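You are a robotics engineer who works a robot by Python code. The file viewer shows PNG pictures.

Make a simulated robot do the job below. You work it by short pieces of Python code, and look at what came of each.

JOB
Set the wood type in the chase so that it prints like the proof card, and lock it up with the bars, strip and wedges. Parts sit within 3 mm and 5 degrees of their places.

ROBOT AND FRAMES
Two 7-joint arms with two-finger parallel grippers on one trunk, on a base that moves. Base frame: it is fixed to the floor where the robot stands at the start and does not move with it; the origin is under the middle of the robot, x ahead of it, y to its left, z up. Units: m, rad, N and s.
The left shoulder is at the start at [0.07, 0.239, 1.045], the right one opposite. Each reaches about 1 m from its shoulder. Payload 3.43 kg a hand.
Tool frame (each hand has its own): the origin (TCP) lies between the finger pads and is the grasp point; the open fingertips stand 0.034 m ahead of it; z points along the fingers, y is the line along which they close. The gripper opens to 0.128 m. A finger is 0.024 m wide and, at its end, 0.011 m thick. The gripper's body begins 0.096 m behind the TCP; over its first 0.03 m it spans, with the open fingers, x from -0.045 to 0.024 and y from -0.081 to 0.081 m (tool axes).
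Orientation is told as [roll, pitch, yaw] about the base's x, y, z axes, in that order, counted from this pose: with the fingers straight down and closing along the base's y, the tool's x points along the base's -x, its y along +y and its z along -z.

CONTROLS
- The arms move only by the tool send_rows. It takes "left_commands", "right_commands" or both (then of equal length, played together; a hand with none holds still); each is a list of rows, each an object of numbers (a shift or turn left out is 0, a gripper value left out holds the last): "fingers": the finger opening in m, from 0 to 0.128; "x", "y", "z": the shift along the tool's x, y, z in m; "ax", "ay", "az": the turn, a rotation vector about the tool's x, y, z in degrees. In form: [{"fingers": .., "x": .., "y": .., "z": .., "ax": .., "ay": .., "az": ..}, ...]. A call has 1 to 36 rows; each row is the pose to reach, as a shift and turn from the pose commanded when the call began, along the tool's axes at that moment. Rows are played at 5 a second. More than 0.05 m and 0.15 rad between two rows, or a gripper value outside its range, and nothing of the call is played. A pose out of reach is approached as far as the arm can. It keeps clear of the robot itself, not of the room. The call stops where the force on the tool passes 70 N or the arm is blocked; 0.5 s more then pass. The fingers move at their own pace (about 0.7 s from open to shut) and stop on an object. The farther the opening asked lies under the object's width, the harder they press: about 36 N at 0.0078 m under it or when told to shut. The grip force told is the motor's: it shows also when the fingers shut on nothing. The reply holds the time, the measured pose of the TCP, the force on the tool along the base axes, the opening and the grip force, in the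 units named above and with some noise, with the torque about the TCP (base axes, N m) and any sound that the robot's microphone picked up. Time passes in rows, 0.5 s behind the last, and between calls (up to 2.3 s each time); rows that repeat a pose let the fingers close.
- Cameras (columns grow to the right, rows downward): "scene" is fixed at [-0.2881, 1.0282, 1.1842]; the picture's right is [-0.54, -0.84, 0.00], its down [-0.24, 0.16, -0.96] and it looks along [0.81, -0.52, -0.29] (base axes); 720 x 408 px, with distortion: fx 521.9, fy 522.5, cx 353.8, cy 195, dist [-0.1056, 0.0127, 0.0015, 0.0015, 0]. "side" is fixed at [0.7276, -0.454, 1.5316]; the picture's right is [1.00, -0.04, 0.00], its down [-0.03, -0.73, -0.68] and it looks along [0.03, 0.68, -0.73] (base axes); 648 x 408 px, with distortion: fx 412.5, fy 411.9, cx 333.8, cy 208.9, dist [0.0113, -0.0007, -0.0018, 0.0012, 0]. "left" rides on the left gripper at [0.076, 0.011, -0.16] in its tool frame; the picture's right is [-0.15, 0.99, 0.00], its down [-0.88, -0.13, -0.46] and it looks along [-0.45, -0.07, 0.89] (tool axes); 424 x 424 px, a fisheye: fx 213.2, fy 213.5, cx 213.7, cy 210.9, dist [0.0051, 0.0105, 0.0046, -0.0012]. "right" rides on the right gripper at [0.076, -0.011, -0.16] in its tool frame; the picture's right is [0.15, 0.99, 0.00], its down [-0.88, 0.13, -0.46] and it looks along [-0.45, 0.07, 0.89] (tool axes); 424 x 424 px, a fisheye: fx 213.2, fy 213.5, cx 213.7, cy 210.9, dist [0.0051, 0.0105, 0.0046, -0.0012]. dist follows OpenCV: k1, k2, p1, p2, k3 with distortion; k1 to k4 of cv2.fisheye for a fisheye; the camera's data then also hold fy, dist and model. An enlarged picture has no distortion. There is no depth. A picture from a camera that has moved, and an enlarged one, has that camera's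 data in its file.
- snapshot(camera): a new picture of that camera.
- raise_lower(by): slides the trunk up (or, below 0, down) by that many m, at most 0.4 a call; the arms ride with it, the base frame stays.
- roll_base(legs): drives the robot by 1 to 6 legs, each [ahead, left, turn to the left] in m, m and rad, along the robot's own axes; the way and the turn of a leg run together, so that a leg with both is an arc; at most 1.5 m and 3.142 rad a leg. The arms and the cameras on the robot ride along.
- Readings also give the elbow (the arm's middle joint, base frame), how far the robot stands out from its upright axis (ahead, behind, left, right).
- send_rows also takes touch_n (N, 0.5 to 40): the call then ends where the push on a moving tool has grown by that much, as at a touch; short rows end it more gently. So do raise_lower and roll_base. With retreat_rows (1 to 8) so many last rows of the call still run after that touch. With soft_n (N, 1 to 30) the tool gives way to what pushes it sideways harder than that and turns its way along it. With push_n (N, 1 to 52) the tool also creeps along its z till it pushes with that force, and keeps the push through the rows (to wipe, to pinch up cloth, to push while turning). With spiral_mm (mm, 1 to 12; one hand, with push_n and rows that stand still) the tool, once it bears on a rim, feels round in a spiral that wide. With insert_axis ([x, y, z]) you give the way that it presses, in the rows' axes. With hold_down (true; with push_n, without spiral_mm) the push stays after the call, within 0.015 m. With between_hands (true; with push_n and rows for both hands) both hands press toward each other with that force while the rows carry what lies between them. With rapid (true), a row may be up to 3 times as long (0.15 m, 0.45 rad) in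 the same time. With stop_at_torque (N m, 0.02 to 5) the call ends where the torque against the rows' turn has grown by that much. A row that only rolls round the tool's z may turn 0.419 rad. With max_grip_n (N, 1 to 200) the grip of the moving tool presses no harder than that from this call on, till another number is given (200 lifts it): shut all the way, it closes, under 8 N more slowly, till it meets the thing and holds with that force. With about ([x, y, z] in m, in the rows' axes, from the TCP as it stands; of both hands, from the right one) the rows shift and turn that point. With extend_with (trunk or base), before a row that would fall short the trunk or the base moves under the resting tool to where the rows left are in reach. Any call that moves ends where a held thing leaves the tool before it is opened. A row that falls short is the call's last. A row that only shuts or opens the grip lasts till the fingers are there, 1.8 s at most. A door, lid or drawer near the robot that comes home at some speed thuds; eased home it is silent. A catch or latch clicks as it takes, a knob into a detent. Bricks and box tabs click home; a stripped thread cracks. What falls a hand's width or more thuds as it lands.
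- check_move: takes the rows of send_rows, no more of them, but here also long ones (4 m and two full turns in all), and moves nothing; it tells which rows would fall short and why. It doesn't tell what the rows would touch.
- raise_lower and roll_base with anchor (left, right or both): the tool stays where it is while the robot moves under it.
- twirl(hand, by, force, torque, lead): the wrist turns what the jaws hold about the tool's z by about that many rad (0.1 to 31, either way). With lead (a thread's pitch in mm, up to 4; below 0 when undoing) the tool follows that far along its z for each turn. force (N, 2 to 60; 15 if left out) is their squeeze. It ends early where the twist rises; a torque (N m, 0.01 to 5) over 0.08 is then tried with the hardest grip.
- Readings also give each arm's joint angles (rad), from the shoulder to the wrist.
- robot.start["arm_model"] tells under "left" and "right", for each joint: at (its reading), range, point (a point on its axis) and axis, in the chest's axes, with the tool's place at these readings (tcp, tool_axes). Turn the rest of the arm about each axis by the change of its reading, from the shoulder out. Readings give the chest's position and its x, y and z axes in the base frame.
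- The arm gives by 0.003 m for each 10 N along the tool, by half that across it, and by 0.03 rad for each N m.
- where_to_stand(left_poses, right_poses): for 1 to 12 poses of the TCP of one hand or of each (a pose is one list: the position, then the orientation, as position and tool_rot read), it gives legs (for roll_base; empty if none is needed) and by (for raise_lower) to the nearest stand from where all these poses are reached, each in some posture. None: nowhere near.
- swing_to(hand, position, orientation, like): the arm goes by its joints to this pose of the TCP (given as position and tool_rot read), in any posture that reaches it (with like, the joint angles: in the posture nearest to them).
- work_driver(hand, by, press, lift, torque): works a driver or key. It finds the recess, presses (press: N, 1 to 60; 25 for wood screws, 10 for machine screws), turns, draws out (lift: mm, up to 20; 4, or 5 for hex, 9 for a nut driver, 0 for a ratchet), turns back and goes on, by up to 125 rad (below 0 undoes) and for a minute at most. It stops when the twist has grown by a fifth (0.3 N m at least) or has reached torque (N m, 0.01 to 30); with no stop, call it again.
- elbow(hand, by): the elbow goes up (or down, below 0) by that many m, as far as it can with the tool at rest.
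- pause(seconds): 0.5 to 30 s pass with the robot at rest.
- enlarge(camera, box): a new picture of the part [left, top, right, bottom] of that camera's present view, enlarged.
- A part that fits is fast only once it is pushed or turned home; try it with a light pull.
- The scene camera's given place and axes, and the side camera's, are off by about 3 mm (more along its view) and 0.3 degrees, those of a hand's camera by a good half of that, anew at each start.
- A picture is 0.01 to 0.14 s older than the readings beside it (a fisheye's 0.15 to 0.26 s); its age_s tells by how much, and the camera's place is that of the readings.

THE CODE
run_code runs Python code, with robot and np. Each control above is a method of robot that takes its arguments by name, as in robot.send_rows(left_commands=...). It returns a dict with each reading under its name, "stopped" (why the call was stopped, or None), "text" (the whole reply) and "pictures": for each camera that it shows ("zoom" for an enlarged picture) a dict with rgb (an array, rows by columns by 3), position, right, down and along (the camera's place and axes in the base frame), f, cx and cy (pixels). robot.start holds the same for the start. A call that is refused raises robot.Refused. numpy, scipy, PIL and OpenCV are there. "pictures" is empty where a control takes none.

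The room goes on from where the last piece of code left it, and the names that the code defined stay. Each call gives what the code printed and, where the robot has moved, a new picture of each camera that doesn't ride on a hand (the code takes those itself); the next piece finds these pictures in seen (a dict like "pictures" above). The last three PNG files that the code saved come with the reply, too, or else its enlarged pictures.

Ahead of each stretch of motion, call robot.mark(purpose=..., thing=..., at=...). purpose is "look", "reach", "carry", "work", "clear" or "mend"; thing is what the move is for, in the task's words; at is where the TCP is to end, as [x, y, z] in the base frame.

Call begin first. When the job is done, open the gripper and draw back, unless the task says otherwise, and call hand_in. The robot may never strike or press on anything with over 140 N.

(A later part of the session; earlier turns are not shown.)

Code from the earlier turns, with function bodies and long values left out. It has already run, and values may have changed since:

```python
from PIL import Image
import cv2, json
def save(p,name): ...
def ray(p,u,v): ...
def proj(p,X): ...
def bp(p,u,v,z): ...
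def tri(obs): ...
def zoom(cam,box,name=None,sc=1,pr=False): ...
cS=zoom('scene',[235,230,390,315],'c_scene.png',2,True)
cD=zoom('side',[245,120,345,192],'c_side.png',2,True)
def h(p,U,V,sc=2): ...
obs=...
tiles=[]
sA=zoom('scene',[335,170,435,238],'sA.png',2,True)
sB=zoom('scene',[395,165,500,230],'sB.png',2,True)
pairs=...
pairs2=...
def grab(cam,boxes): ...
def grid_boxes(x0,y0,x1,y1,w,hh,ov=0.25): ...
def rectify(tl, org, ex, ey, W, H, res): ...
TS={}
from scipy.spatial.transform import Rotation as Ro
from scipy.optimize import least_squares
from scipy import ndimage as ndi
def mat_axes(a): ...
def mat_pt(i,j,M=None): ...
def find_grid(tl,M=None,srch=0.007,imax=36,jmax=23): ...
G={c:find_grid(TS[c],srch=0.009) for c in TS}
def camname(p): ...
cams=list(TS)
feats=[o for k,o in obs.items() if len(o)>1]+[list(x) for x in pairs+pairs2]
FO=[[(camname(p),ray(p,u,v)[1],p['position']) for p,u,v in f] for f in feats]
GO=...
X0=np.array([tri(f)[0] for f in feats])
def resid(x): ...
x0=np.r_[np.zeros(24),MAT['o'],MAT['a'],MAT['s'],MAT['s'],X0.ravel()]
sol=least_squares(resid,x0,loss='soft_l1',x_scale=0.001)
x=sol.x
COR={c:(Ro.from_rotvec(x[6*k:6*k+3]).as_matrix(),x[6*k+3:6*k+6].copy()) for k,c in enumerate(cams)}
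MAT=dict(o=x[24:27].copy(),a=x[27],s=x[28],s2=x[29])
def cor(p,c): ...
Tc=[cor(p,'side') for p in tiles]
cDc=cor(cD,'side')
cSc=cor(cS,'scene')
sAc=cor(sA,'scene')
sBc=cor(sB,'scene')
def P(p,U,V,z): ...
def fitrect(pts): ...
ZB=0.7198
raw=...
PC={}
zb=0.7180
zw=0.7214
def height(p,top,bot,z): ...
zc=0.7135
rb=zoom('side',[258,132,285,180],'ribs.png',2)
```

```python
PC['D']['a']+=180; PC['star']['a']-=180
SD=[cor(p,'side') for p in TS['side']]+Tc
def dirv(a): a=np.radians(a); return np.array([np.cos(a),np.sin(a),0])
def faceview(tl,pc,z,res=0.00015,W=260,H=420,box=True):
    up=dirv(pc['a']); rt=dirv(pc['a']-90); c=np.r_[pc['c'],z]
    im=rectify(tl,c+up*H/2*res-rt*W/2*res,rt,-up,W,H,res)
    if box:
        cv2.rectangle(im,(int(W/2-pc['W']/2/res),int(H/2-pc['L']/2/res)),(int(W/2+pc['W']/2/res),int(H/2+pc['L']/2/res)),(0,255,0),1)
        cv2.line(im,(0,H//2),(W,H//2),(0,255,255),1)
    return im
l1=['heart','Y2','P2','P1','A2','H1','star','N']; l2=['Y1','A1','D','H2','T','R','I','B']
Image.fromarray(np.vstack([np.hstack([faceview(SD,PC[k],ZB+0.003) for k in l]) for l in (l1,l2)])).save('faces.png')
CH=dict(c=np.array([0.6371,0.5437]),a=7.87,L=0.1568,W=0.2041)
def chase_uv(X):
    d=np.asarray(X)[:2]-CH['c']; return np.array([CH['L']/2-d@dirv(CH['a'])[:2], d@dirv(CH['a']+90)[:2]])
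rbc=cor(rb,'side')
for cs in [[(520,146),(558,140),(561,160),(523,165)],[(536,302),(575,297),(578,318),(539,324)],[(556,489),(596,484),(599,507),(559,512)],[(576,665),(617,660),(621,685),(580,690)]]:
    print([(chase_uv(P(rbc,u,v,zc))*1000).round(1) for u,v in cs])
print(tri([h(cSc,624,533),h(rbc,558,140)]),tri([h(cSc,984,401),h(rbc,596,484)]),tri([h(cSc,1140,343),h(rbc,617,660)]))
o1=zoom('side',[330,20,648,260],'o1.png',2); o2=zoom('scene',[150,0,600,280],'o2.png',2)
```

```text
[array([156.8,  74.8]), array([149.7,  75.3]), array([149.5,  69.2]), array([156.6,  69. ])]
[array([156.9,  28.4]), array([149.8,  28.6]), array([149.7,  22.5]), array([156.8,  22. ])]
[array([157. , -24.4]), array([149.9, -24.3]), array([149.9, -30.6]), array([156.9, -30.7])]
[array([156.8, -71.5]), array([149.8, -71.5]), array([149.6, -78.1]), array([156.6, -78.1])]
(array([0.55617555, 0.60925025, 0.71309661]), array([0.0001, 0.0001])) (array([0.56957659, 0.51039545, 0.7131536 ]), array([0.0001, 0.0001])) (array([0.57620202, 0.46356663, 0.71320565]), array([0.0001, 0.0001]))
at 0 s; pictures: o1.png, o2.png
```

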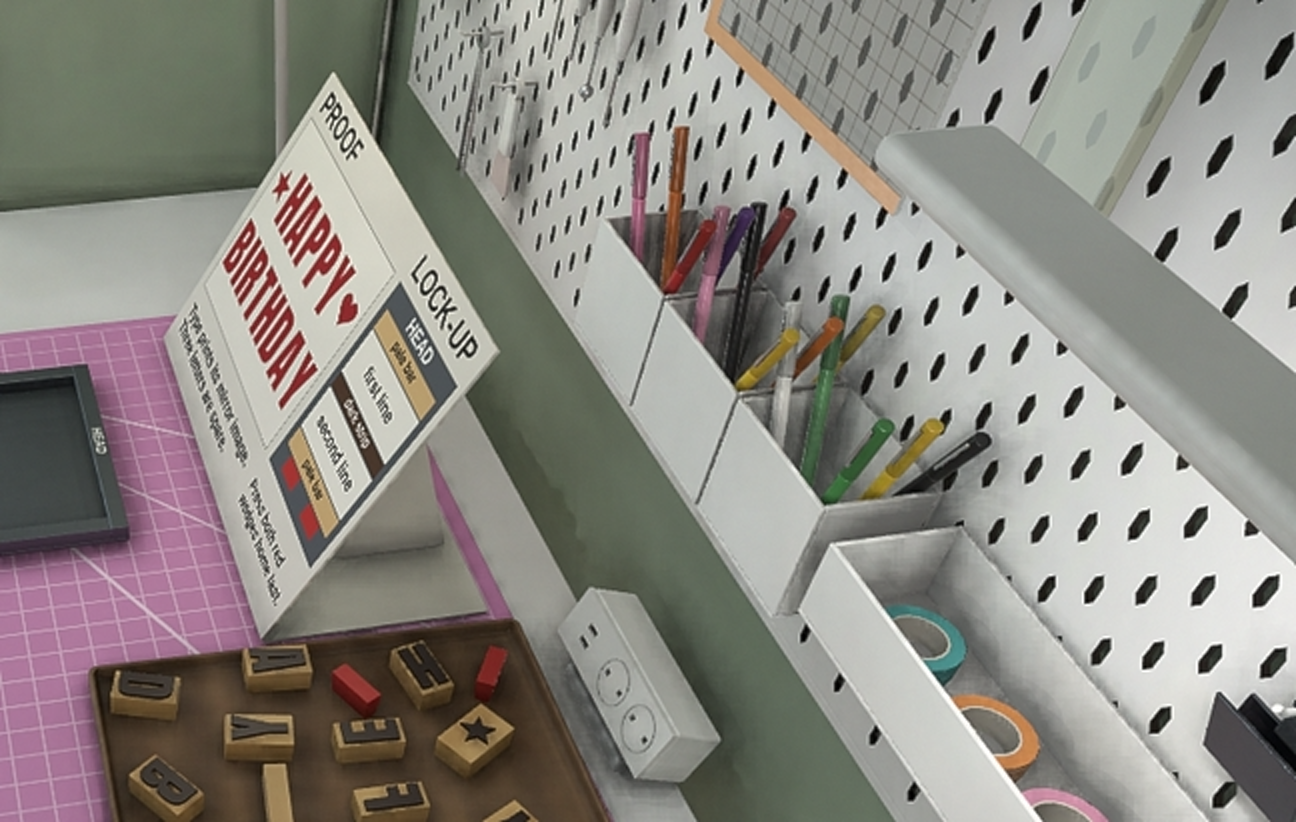

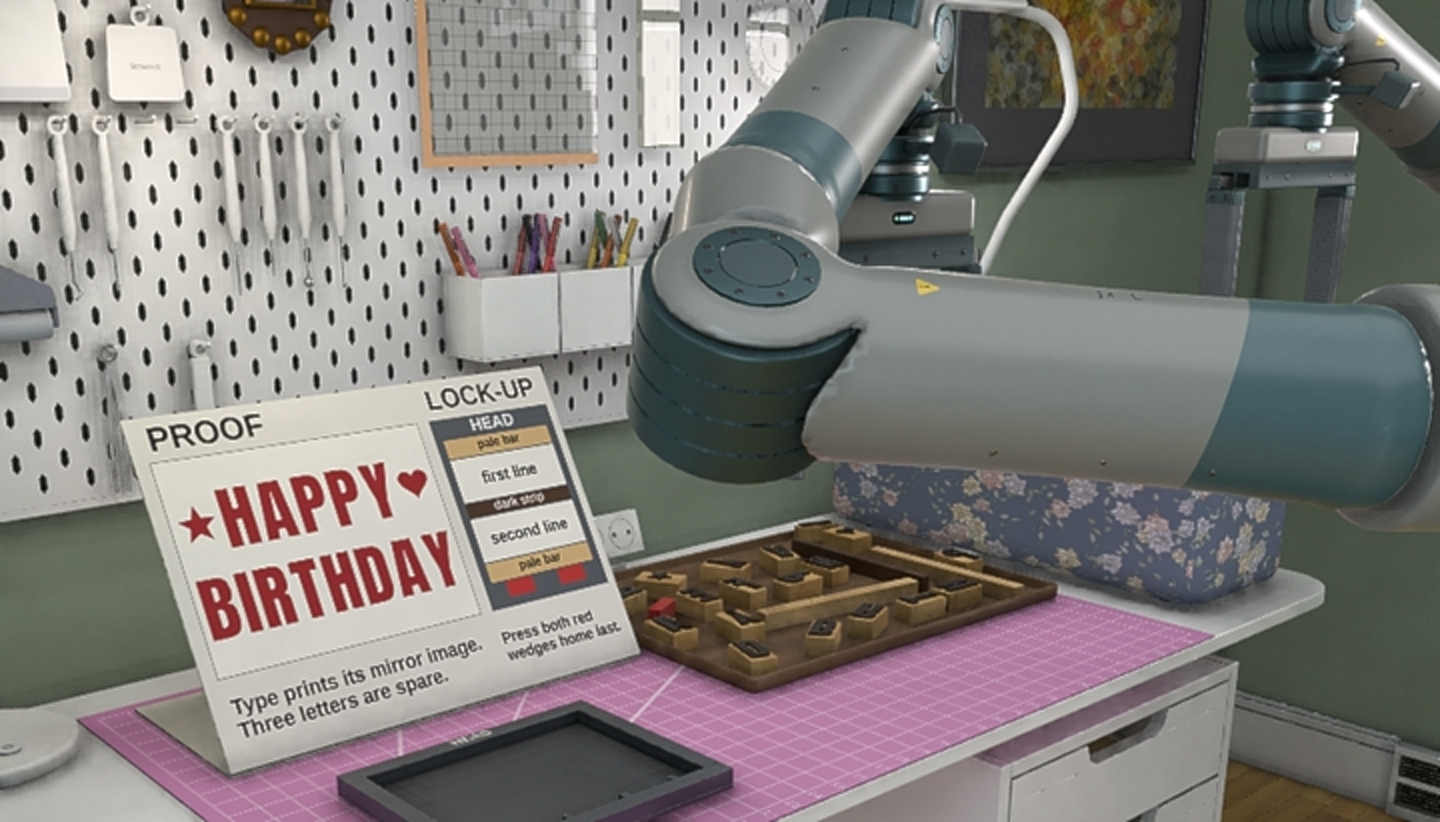

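View /workdir/runs/start0/faces.png

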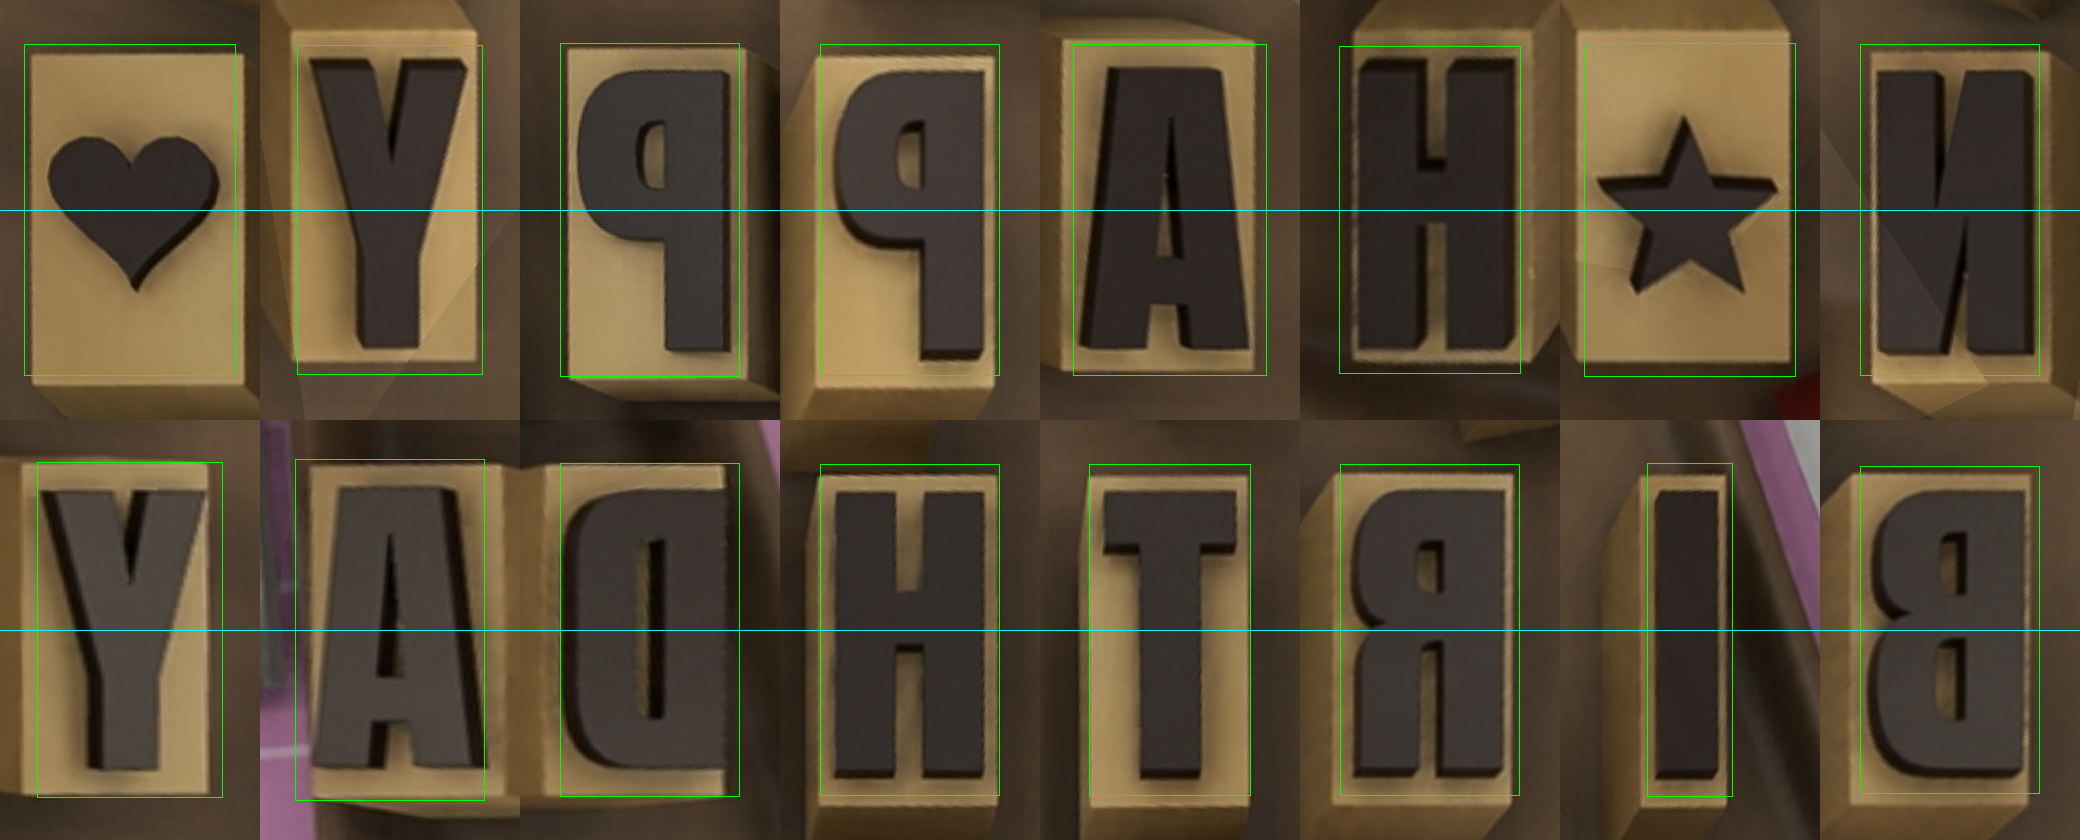

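```python
o1c=cor(o1,'side');o2c=cor(o2,'scene')
for n,a,b in [('card TR',(499,350),(541,367)),('card TL',(333,72),(120,420)),('card BR',(264,637),(640,654)),('card BL',(164,340),(230,772)),('cup1 top front left',(606,218),(478,279)),('cup1 bottom front r',(631,406),(559,354)),('cup1 top front r',(664,295),(557,273)),('cup2 top front r',(738,397),(632,266))]:
    X,r=tri([h(o1c,*a),h(o2c,*b)]);print(n,X.round(3),r)
o3=zoom('side',[324,204,648,408],'o3.png',2); o4=zoom('scene',[390,0,620,230],'o4.png',2); o5=zoom('right',[40,130,220,300],'o5.png',2)
```

```text
card TR [0.998 0.336 0.961] [0.0007 0.0007]
card TL [0.939 0.752 0.961] [0.0005 0.0005]
card BR [0.851 0.317 0.701] [0.001 0.001]
card BL [0.792 0.731 0.701] [0.0022 0.0022]
cup1 top front left [1.061 0.369 1.041] [0.001 0.001]
cup1 bottom front r [1.072 0.274 0.959] [0.0002 0.0002]
cup1 top front r [1.071 0.274 1.043] [0.0005 0.0005]
cup2 top front r [1.085 0.174 1.042] [0.0007 0.0007]
at 0 s; pictures: o3.png, o4.png, o5.png
```

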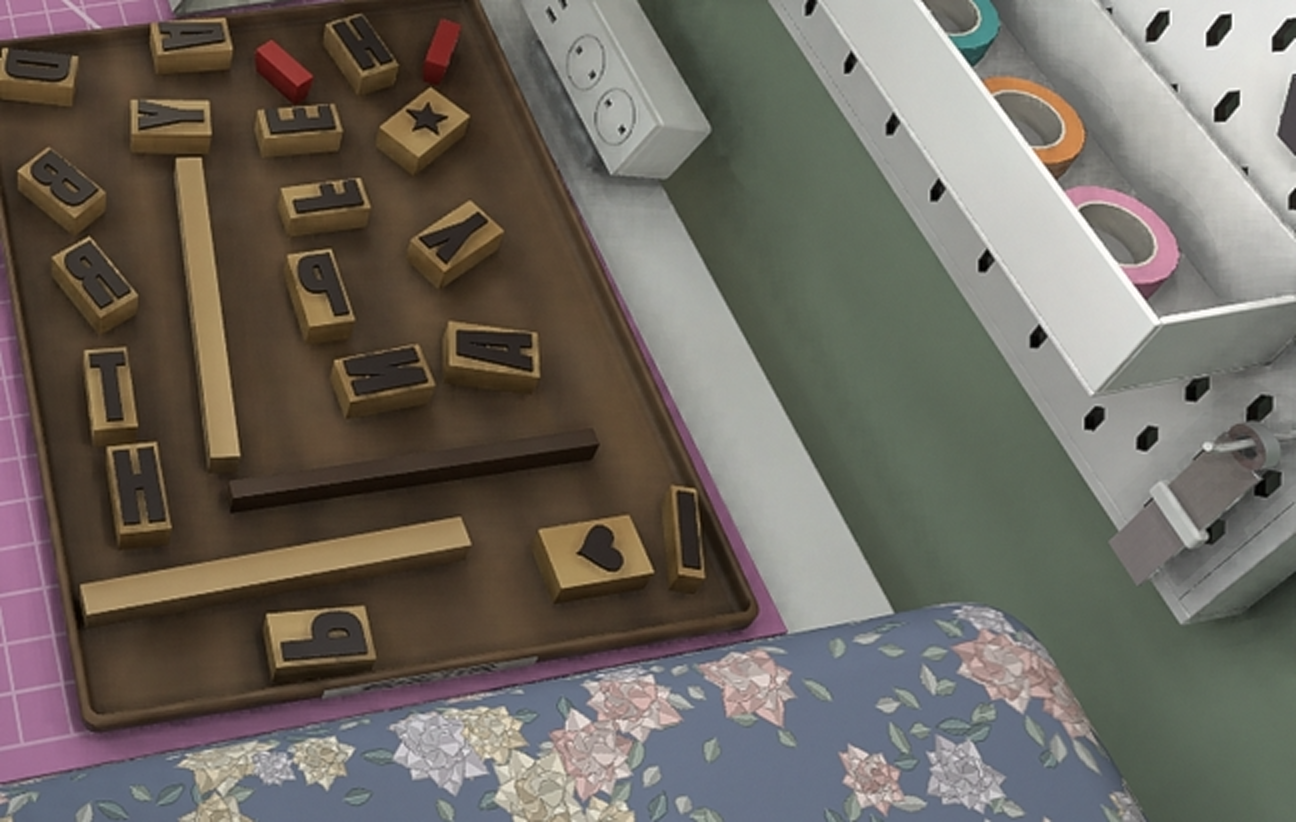

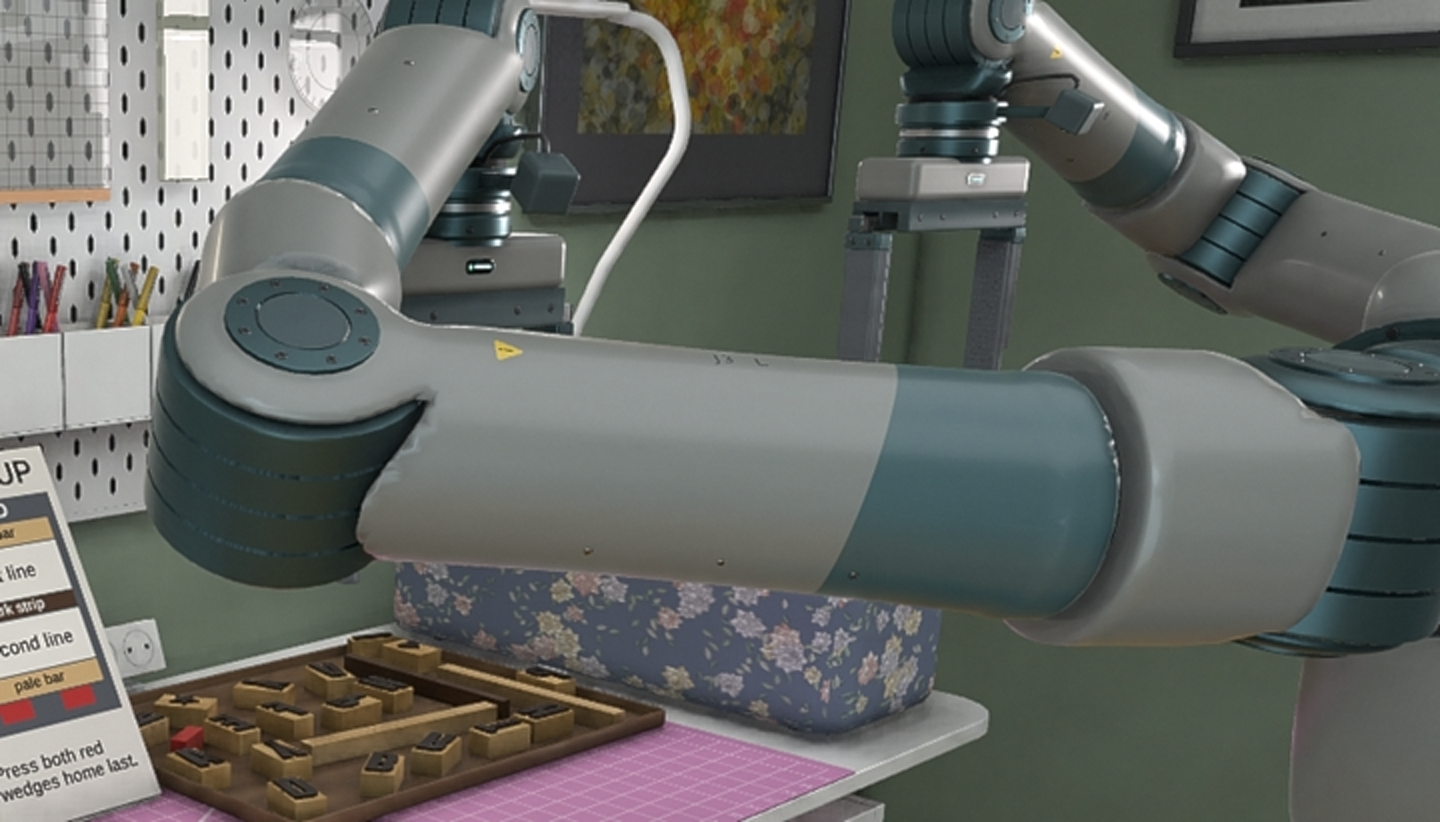

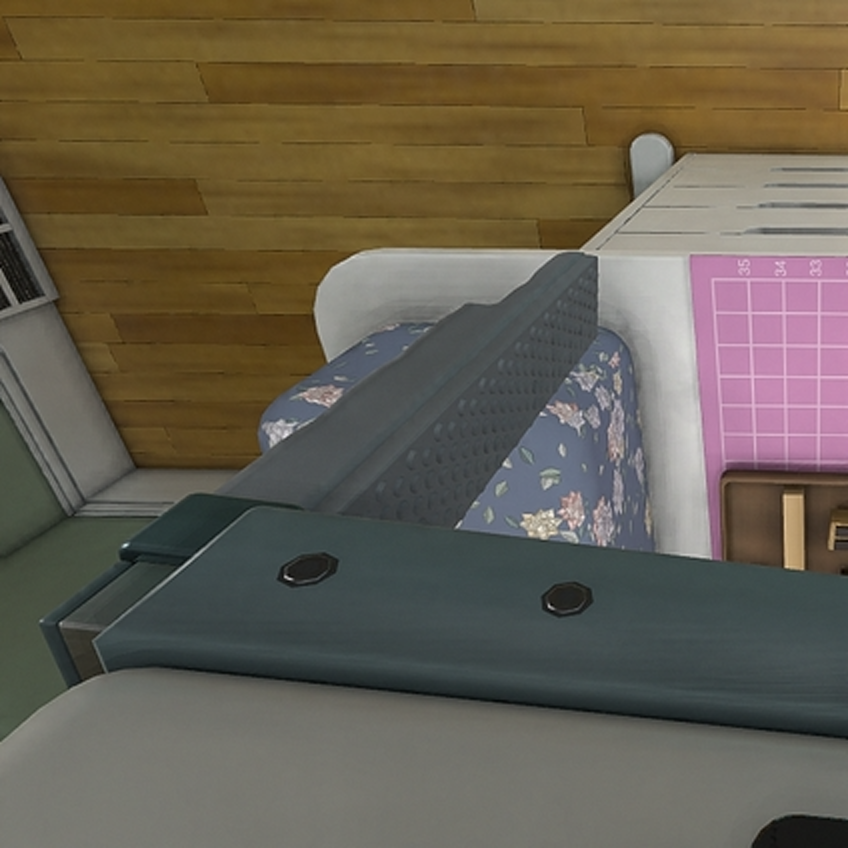

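```python
g1=zoom('side',[140,0,260,140],'g1.png',2); g2=zoom('side',[110,170,230,340],'g2.png',2); g3=zoom('scene',[520,0,630,100],'g3.png',2)
```

```text
at 0 s; pictures: g1.png, g2.png, g3.png
```

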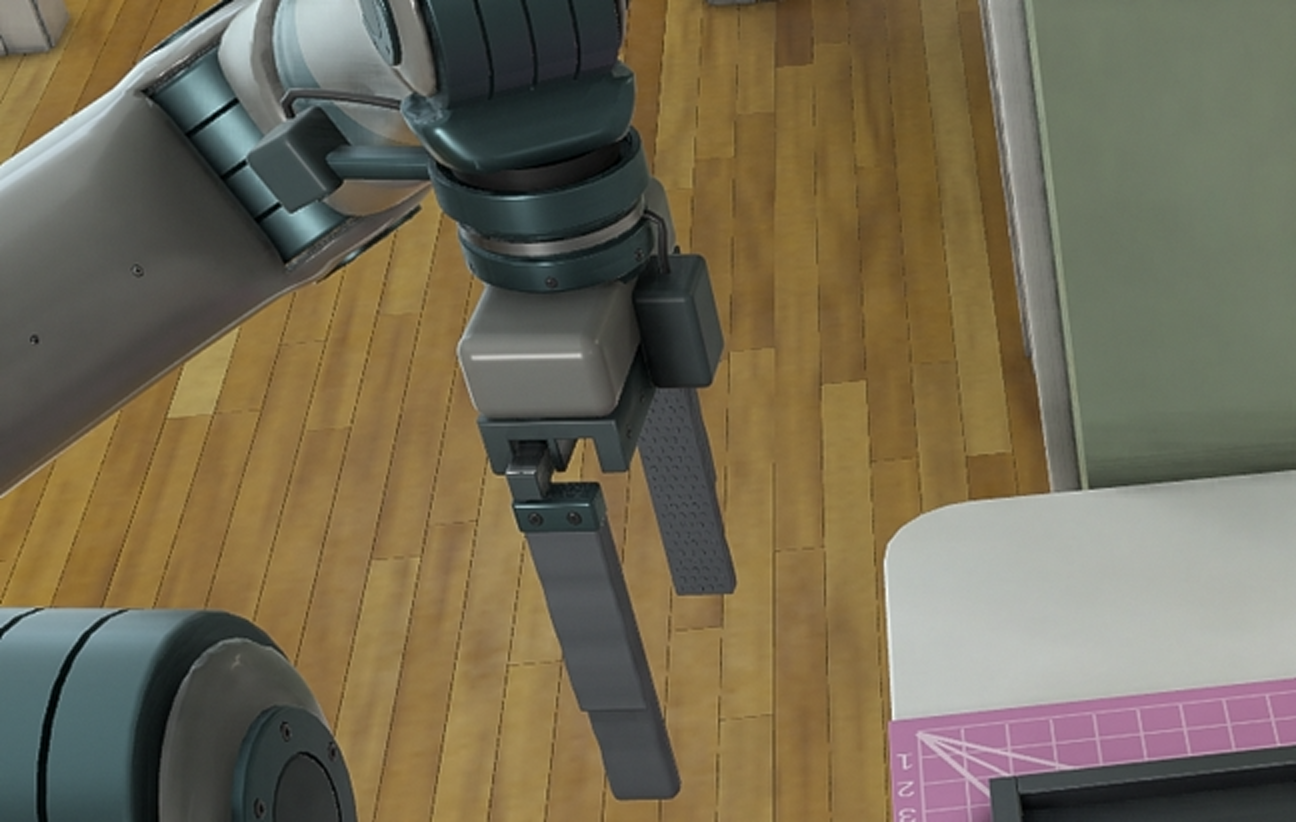

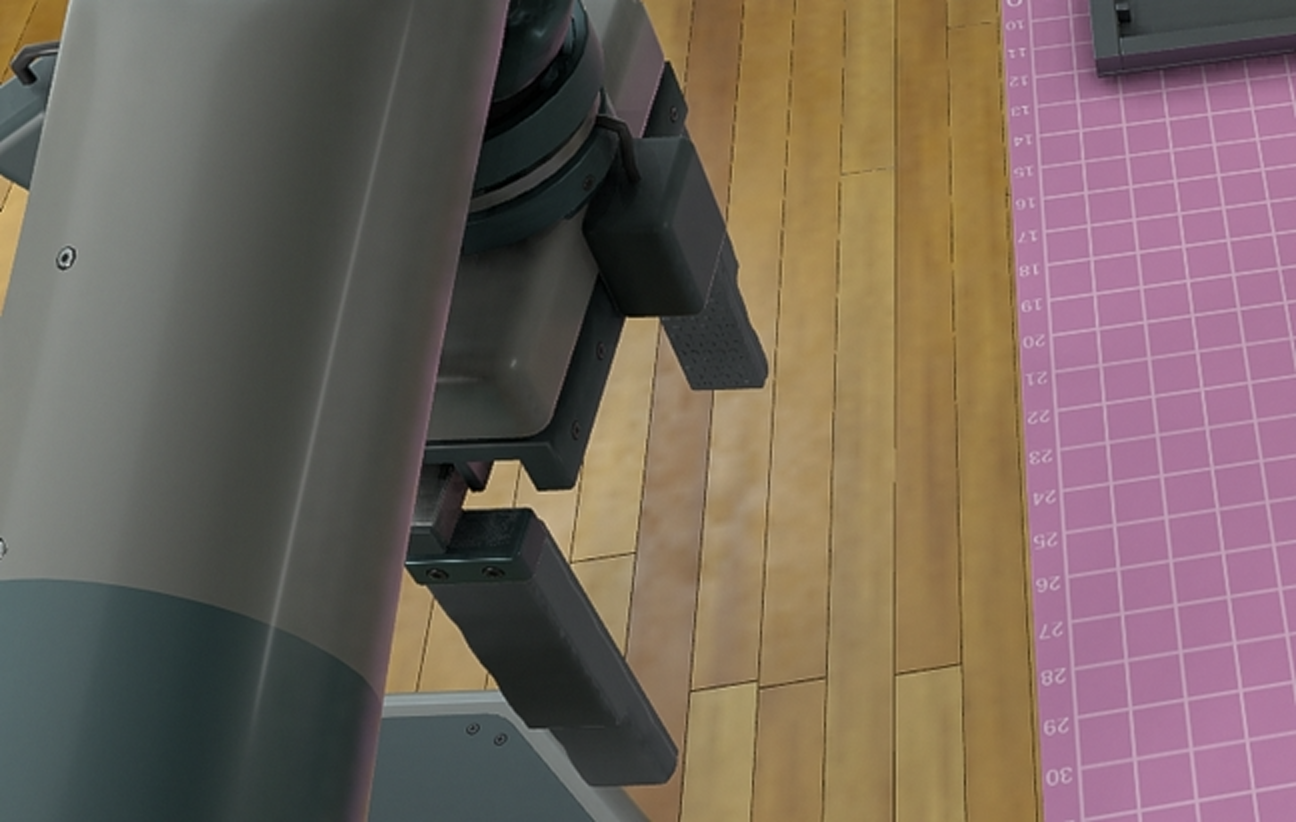

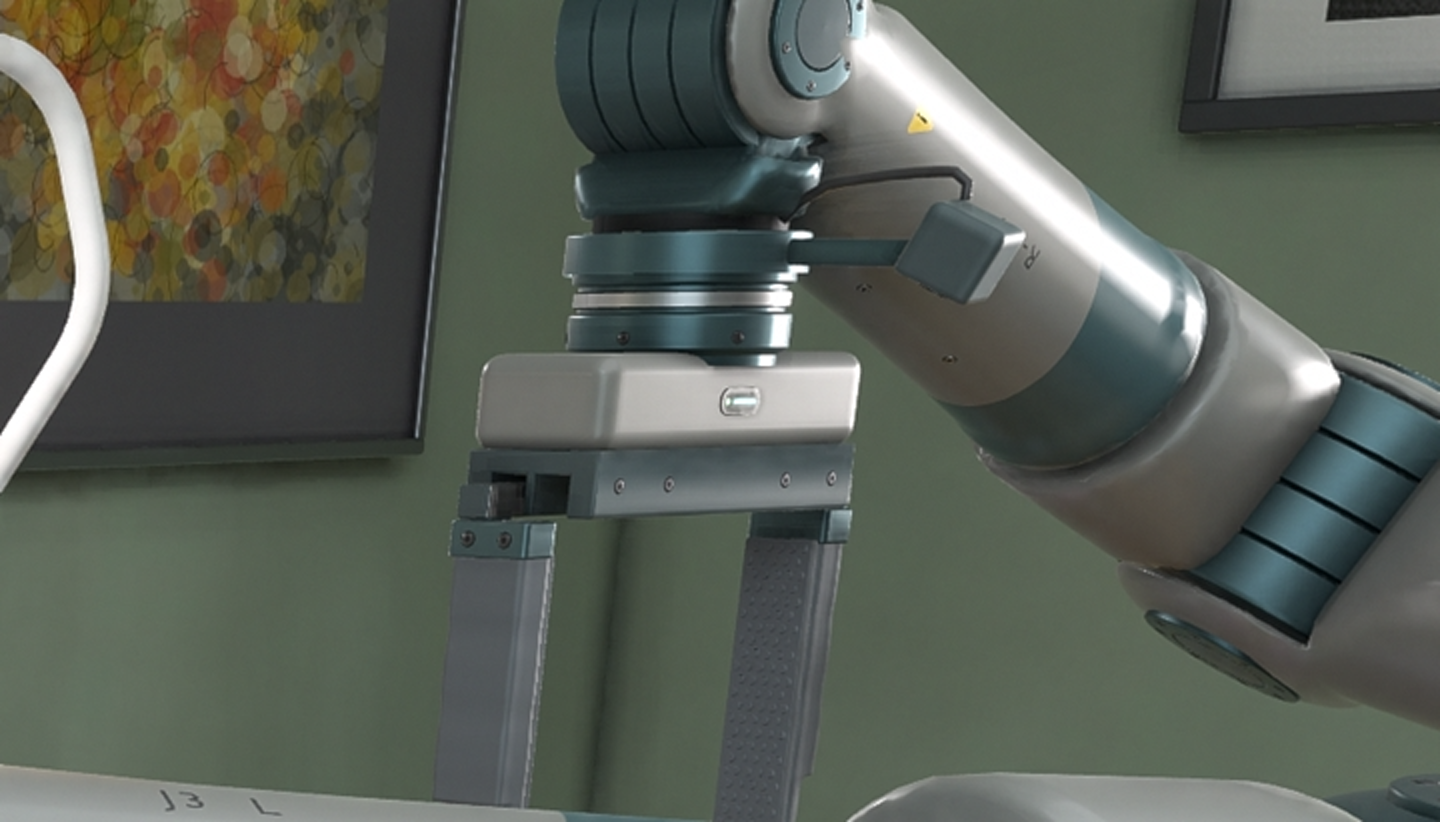

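```python
R0=np.diag([-1.,1,-1])
def Rtool(rpy): return Ro.from_euler('xyz',rpy).as_matrix()@R0
st=robot.start
for g,hand in ((g1,'left'),(g2,'right')):
    p=np.array(st[hand+'_position']);R=Rtool(st[hand+'_tool_rot']); gc=cor(g,'side')
    for l in ([0.012,0.064,0.034],[-0.012,0.064,0.034],[0.012,-0.075,0.034],[-0.012,-0.075,0.034]):
        print(hand,l,((proj(gc,p+R@np.array(l))+.5)*2-.5).round(0), ((proj(g,p+R@np.array(l))+.5)*2-.5).round(0))
    print('px per mm',2*g['f']/((p-g['position'])@g['along'])/1000)
AM=st['arm_model']
def fk(hand,q):
    m=AM[hand]; R=np.eye(3);t=np.zeros(3); pts=[];axs=[]
    for a,p,q0,qi in zip(m['axis'],m['point'],m['at'],q):
        a=np.array(a);a/=np.linalg.norm(a);p=np.array(p)
        pts.append(R@p+t);axs.append(R@a)
        Ri=Ro.from_rotvec(a*(qi-q0)).as_matrix(); t=R@(p-Ri@p)+t; R=R@Ri
    return R@np.array(m['tcp'])+t, R@np.array(m['tool_axes']).T, np.array(pts),np.array(axs)
p,R,pts,axs=fk('left',st['left_joint angles']);print(p,R.round(3),pts.round(3))
# tray rim
print('rim',tri([h(sAc,757,738),h(Tc[0],88,250)]), tri([h(sBc,1303,415),h(cor(o3,'side'),92,718)]))
print(robot.where_to_stand(left_poses=[[1.078,-0.08,0.746,0,0,0],[1.027,-0.089,0.746,0,0,1.57],[1.02,0.26,0.746,0,0,0],[0.67,0.64,0.746,0,0,1.57],[0.58,0.45,0.746,0,0,1.57],[0.75,0.25,0.746,0,0,1.57]]))
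print(robot.where_to_stand(right_poses=[[1.078,-0.08,0.746,0,0,0],[1.027,-0.089,0.746,0,0,1.57],[1.02,0.26,0.746,0,0,0],[0.67,0.64,0.746,0,0,1.57],[0.58,0.45,0.746,0,0,1.57],[0.75,0.25,0.746,0,0,1.57]]))
b1=zoom('right',[150,0,380,200],'b1.png',2);b2=zoom('left',[30,0,330,240],'b2.png',2);b3=zoom('scene',[300,220,620,408],'b3.png',2)
```

```text
left [0.012, 0.064, 0.034] [684. 599.] [682. 597.]
left [-0.012, 0.064, 0.034] [742. 598.] [740. 596.]
left [0.012, -0.075, 0.034] [623. 804.] [621. 802.]
left [-0.012, -0.075, 0.034] [687. 802.] [685. 800.]
px per mm 2.562431839534458
right [0.012, 0.064, 0.034] [696. 391.] [693. 390.]
right [-0.012, 0.064, 0.034] [770. 389.] [766. 388.]
right [0.012, -0.075, 0.034] [594. 784.] [590. 783.]
right [-0.012, -0.075, 0.034] [679. 781.] [675. 779.]
px per mm 3.3652345385745717
[ 0.4528695   0.37417222 -0.0426717 ] [[-1.    -0.     0.006]
 [-0.     1.     0.002]
 [-0.006  0.002 -1.   ]] [[0.066 0.162 0.001]
 [0.066 0.238 0.001]
 [0.12  0.355 0.007]
 [0.27  0.614 0.04 ]
 [0.345 0.551 0.096]
 [0.451 0.374 0.193]
 [0.452 0.374 0.138]]
rim (array([0.71367439, 0.28076027, 0.71087542]), array([0., 0.])) (array([ 0.76299857, -0.15854879,  0.71118888]), array([0.0002, 0.0002]))
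{'stopped': None, 'text': 'legs: [[0.225, 0.0, 0.0], [0.0, 0.0, -1.047]]\nby: 0.0', 'legs': [[0.225, 0.0, 0.0], [0.0, 0.0, -1.047]], 'by': 0.0, 'pictures': {}}
{'stopped': None, 'text': 'legs: [[0.225, 0.15, 0.0], [0.0, 0.0, 1.047]]\nby: 0.0', 'legs': [[0.225, 0.15, 0.0], [0.0, 0.0, 1.047]], 'by': 0.0, 'pictures': {}}
at 0 s; pictures: scene, side, b1.png, b2.png, b3.png
```

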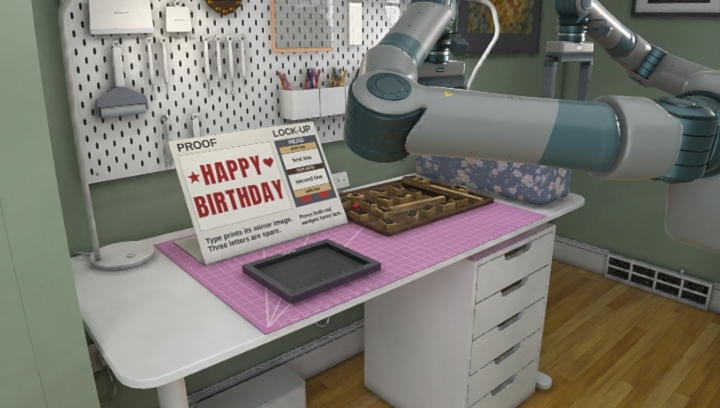

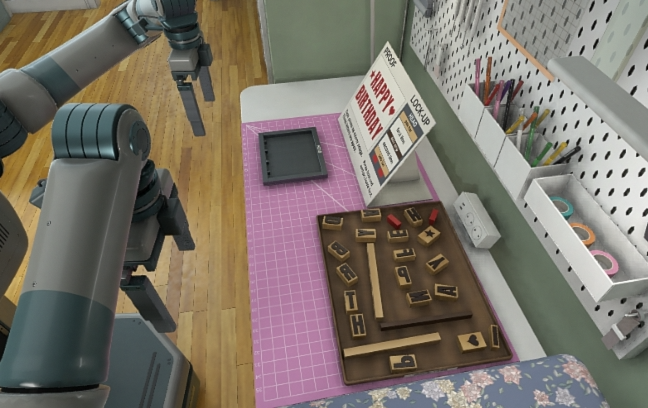

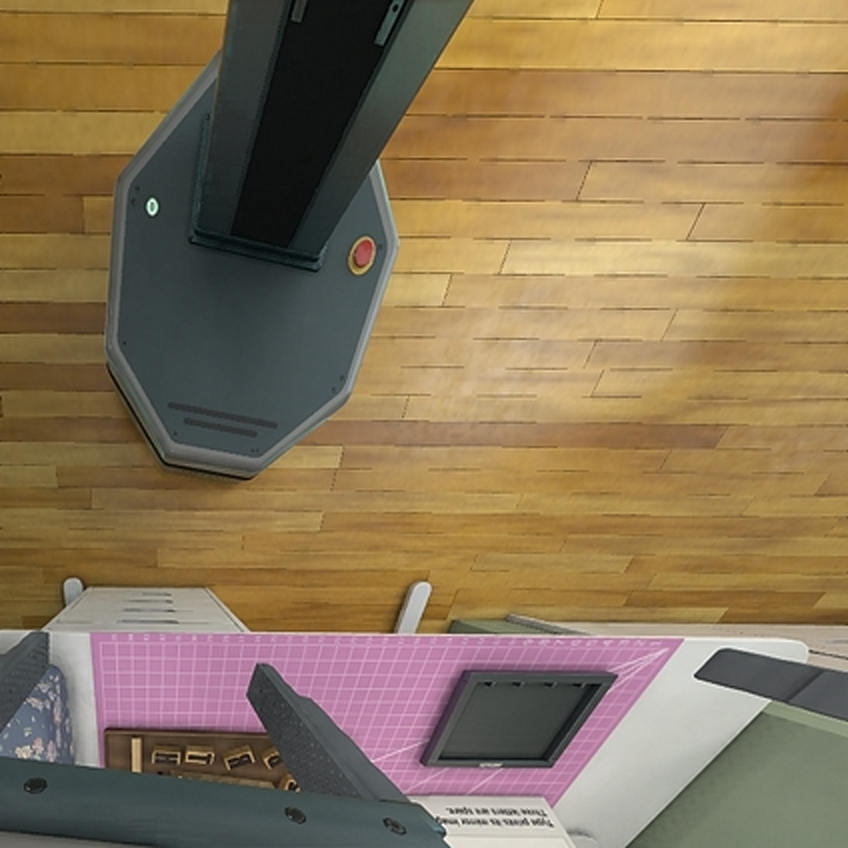

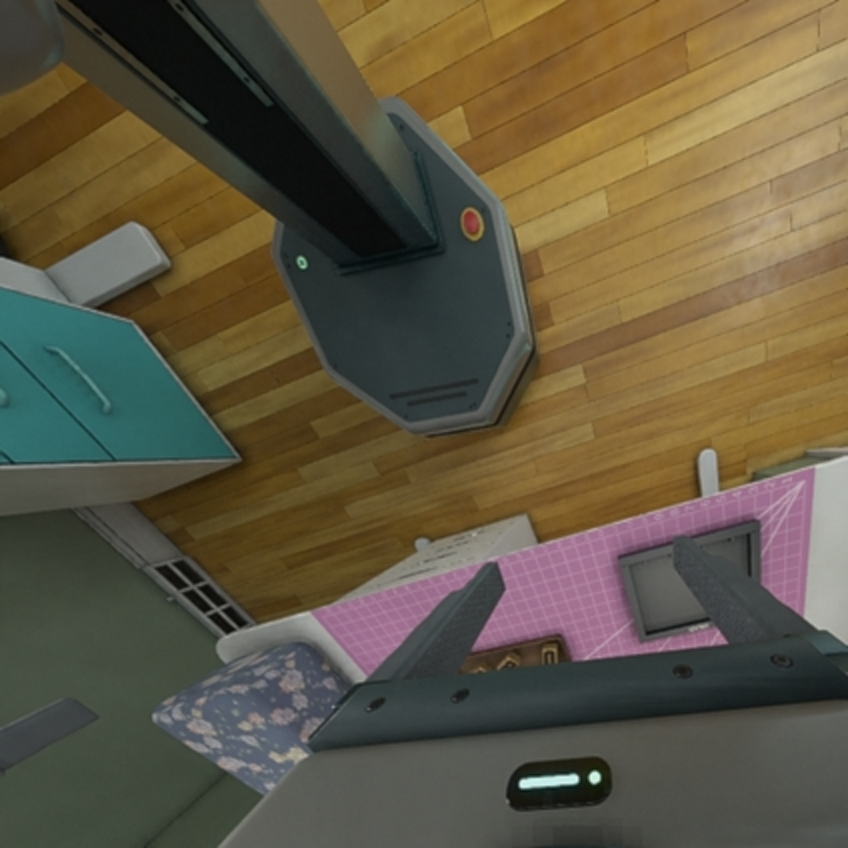

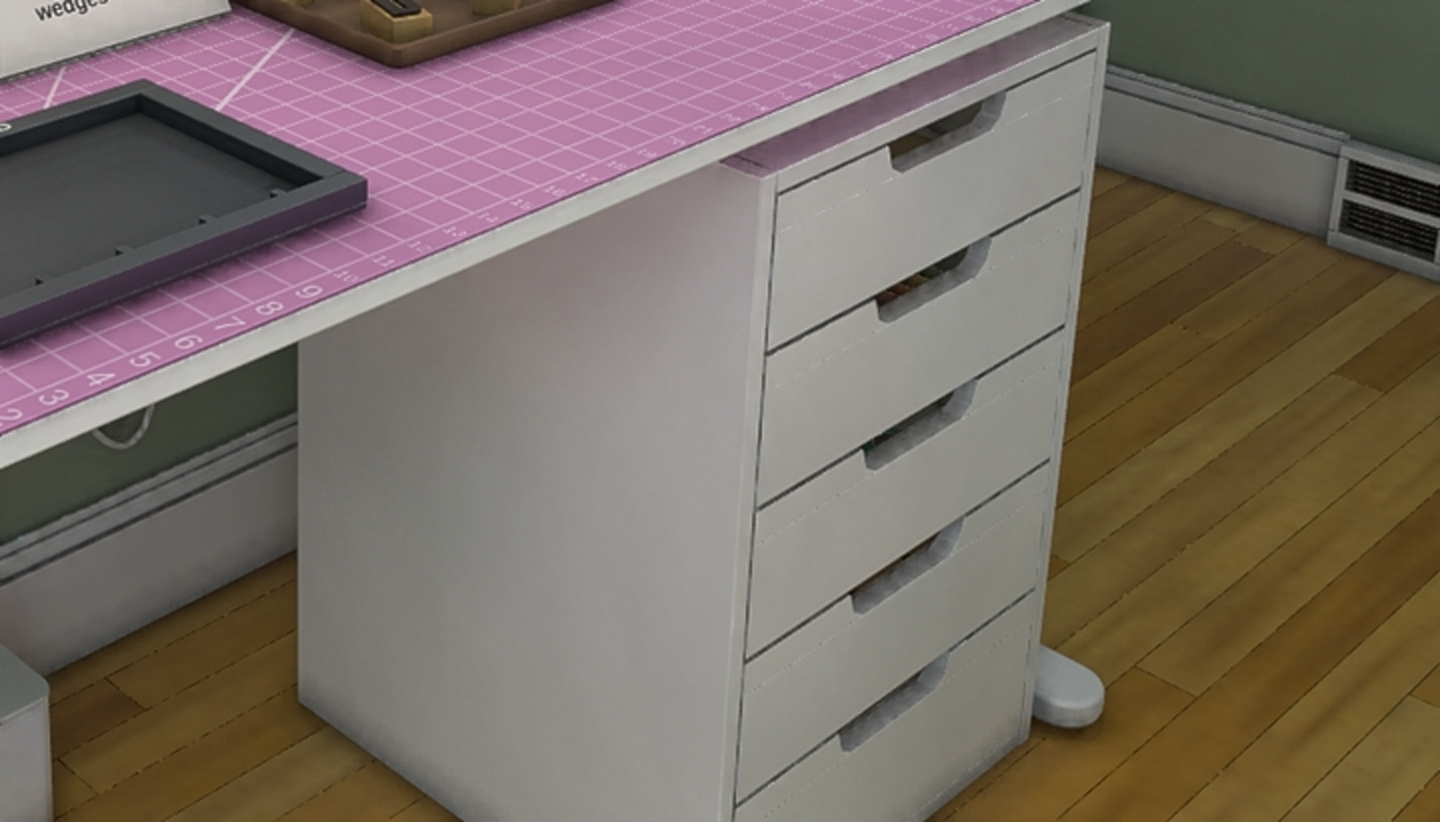

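```python
b3c=cor(b3,'scene');o4c=cor(o4,'scene')
print('drawer',P(b1,87,587,0),P(b1,208,587,0),P(b2,528,515,0),P(b3c,1028,742,0),'foot',P(b1,72,579,0.02),P(b1,420,582,0.02))
for a,b in [((166,467),(421,433)),((250,476),(495,426)),((353,396),(532,345)),((398,243),(510,215)),((108,362),(325,372)),((117,180),(274,250))]:
    print('base',tri([h(b1,*a),h(b2,*b)]))
print('cabinet',P(b2,240,460,0),P(b2,135,320,0),P(b2,170,265,0))
print('lamp',tri([h(o1c,880,150),h(o2c,945,5)]))
for z in (1.2,1.25,1.3): print(z,P(o1c,880,150,z),P(o1c,1296,530,z))
print('lamp neck',P(o2c,1070,90,1.2))
lo=np.array([r[0] for r in AM['left']['range']]);hi=np.array([r[1] for r in AM['left']['range']])
def ik(p,R,q0,qref=None,elz=None):
    q=np.array(q0,float)
    for it in range(150):
        pp,RR,pts,axs=fk('left',q)
        e=np.r_[p-pp,Ro.from_matrix(R@RR.T).as_rotvec()*0.3]
        J=np.vstack([np.cross(axs,pp-pts).T,axs.T*0.3])
        Ji=J.T@np.linalg.inv(J@J.T+1e-4*np.eye(6)); N=np.eye(7)-Ji@J
        mid=(lo+hi)/2; g=-((q-mid)/(hi-mid))**5*0.15; g[6]=0
        dq=Ji@e+N@g*(1 if it<120 else 0); dq*=min(1,0.2/abs(dq).max())
        q=np.clip(q+dq,lo-np.r_[np.zeros(6),10],hi+np.r_[np.zeros(6),10])
    return q,np.linalg.norm(e),pts
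def Rz(a): return Ro.from_euler('z',a,degrees=True).as_matrix()
def test(bx,by,psi,zc,targets):
    q=np.array(st['left_joint angles'])
    print('stand',bx,by,psi,zc)
    for n,p,yaw in targets:
        pl=Rz(-psi)@(np.array(p)-[bx,by,zc]); R=Rz(yaw-psi)@R0
        q,e,pts=ik(pl,R,q); el=Rz(psi)@pts[3]+[bx,by,zc]
        print(' ',n,np.degrees(q).round(0),round(e,4),'elbow',el.round(2))
tg=[('D',[0.754,0.253,0.746],0),('ch1',[0.69,0.46,0.746],0),('ch2',[0.66,0.635,0.746],0),('wed',[0.565,0.585,0.746],0),('wed2',[0.58,0.485,0.746],0),('B',[0.765,0.16,0.746],0),('w2',[1.02,0.26,0.746],0),('heart',[1.027,-0.089,0.746],0),('I',[1.03,-0.08,0.746],0),('P2',[0.879,-0.127,0.746],0),('H2',[0.795,-0.043,0.746],0)]
test(0.23,-0.05,-25,1.045,tg);test(0.23,-0.05,-25,1.15,tg);test(0.23,-0.05,-40,1.15,tg)
```

```text
drawer [ 0.63628328 -0.31998377  0.        ] [0.57404852 0.10096951 0.        ] [0.59084747 0.09984906 0.        ] [ 0.64025788 -0.31624755  0.        ] foot [ 0.61414465 -0.36900935  0.02      ] [0.44924011 0.81321225 0.02      ]
base (array([ 0.27602097, -0.10721356,  0.20824634]), array([0.0079, 0.0079]))
base (array([0.27464155, 0.11168966, 0.18788298]), array([0.0064, 0.0064]))
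base (array([0.11832835, 0.27668084, 0.25906319]), array([0.0126, 0.0126]))
base (array([-0.1185515 ,  0.278062  ,  0.22952758]), array([0.0127, 0.0127]))
base (array([ 0.1217401 , -0.25841789,  0.27480175]), array([0.0115, 0.0115]))
base (array([-0.12084957, -0.26685643,  0.24771051]), array([0.0019, 0.0019]))
cabinet [ 0.22638673 -0.94268764  0.        ] [-0.18651896 -0.98401895  0.        ] [-0.2786179  -0.77209647  0.        ]
lamp (array([ 0.9360685 , -0.10871093,  1.32231896]), array([0.0195, 0.0195]))
1.2 [1.09749365 0.15551707 1.2       ] [ 1.13714511 -0.11073838  1.2       ]
1.25 [1.04149664 0.06358274 1.25      ] [ 1.07516976 -0.16252883  1.25      ]
1.3 [ 0.98549962 -0.02835159  1.3       ] [ 1.01319441 -0.21431927  1.3       ]
lamp neck [0.21252557 0.47774025 1.2       ]
stand 0.23 -0.05 -25 1.045
  D [ 47.  95. -63. 131.  83. -76.  62.] 0.0 elbow [0.57 0.53 1.07]
  ch1 [ 43. 121. -81. 120.  95. -51.  25.] 0.0 elbow [0.44 0.54 1.19]
  ch2 [ 62. 124. -96.  95. 105. -60.  -9.] 0.0 elbow [0.37 0.56 1.14]
  wed [  50.  135. -101.  113.  105.  -44.   -6.] 0.0 elbow [0.33 0.53 1.22]
  wed2 [ 31. 132. -92. 128.  96. -30.  17.] 0.0 elbow [0.41 0.5  1.27]
  B [ 58.  80. -67. 132.  81. -87.  76.] 0.0 elbow [0.65 0.48 1.  ]
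  w2 [ 77.  69. -81.  76.  86. -86.  32.] 0.0 elbow [0.72 0.41 1.01]
  heart [ 84.  34. -90.  66.  87. -85.  57.] 0.0 elbow [0.82 0.17 1.01]
  I [ 84.  35. -90.  66.  87. -85.  56.] 0.0 elbow [0.82 0.18 1.01]
  P2 [ 86.  38. -95.  97.  87. -83.  85.] 0.0 elbow [0.81 0.2  1.02]
  H2 [ 86.  50. -95. 120.  83. -84.  95.] 0.0 elbow [0.79 0.29 1.02]
stand 0.23 -0.05 -25 1.15
  D [ 38.  90. -69. 125.  71. -65.  65.] 0.0 elbow [0.6  0.51 1.13]
  ch1 [ 17. 112. -77. 115.  87. -29.  33.] 0.0 elbow [0.53 0.52 1.28]
  ch2 [  54.  115. -109.   90.  112.  -40.  -12.] 0.0 elbow [0.44 0.56 1.23]
  wed [  39.  120. -111.  108.  108.  -21.   -5.] 0.0 elbow [0.44 0.54 1.29]
  wed2 [  8. 117. -90. 123.  56. -10.  59.] 0.0 elbow [0.54 0.51 1.32]
  B [ 41.  76. -65. 126.  68. -78.  75.] 0.0 elbow [0.65 0.47 1.06]
  w2 [ 61.  65. -73.  71.  82. -78.  30.] 0.0 elbow [0.72 0.4  1.06]
  heart [ 73.  31. -84.  60.  79. -81.  54.] 0.0 elbow [0.81 0.16 1.04]
  I [ 73.  32. -84.  60.  79. -80.  53.] 0.0 elbow [0.81 0.17 1.04]
  P2 [ 73.  36. -91.  92.  76. -80.  82.] 0.0 elbow [0.8  0.2  1.05]
  H2 [ 70.  49. -92. 115.  71. -81.  93.] 0.0 elbow [0.78 0.29 1.05]
stand 0.23 -0.05 -40 1.15
  D [ 25. 109. -80. 129.  66. -38.  73.] 0.0 elbow [0.67 0.43 1.25]
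  ch1 [ -8. 116. -93. 113.  73.  11.  56.] 0.0 elbow [0.71 0.38 1.31]
  ch2 [ -24.  104. -105.   84.   65.   43.   68.] 0.0 elbow [0.72 0.4  1.22]
  wed [ -28.  103. -108.  102.   85.   45.   42.] 0.0 elbow [0.72 0.4  1.22]
  wed2 [ -22.  111. -102.  119.   99.   33.   25.] 0.0 elbow [0.73 0.38 1.27]
  B [-58. 145. -33. 132. 142.  20.  30.] 0.0 elbow [0.83 0.1  1.31]
  w2 [-47. 101.   5.  79. 109. -51.  28.] 0.0 elbow [0.77 0.36 1.19]
  heart [-66. 144.  14.  78. 137. -37.  46.] 0.068 elbow [0.85 0.06 1.27]
  I [-66. 143.  14.  77. 137. -38.  45.] 0.0661 elbow [0.85 0.07 1.26]
  P2 [-66. 144.  19. 105. 102. -32.  90.] 0.0105 elbow [0.85 0.06 1.27]
  H2 [-63. 133.  17. 125.  72. -37. 114.] 0.0 elbow [0.85 0.15 1.26]
at 0 s; pictures: none, as the robot has not moved
```

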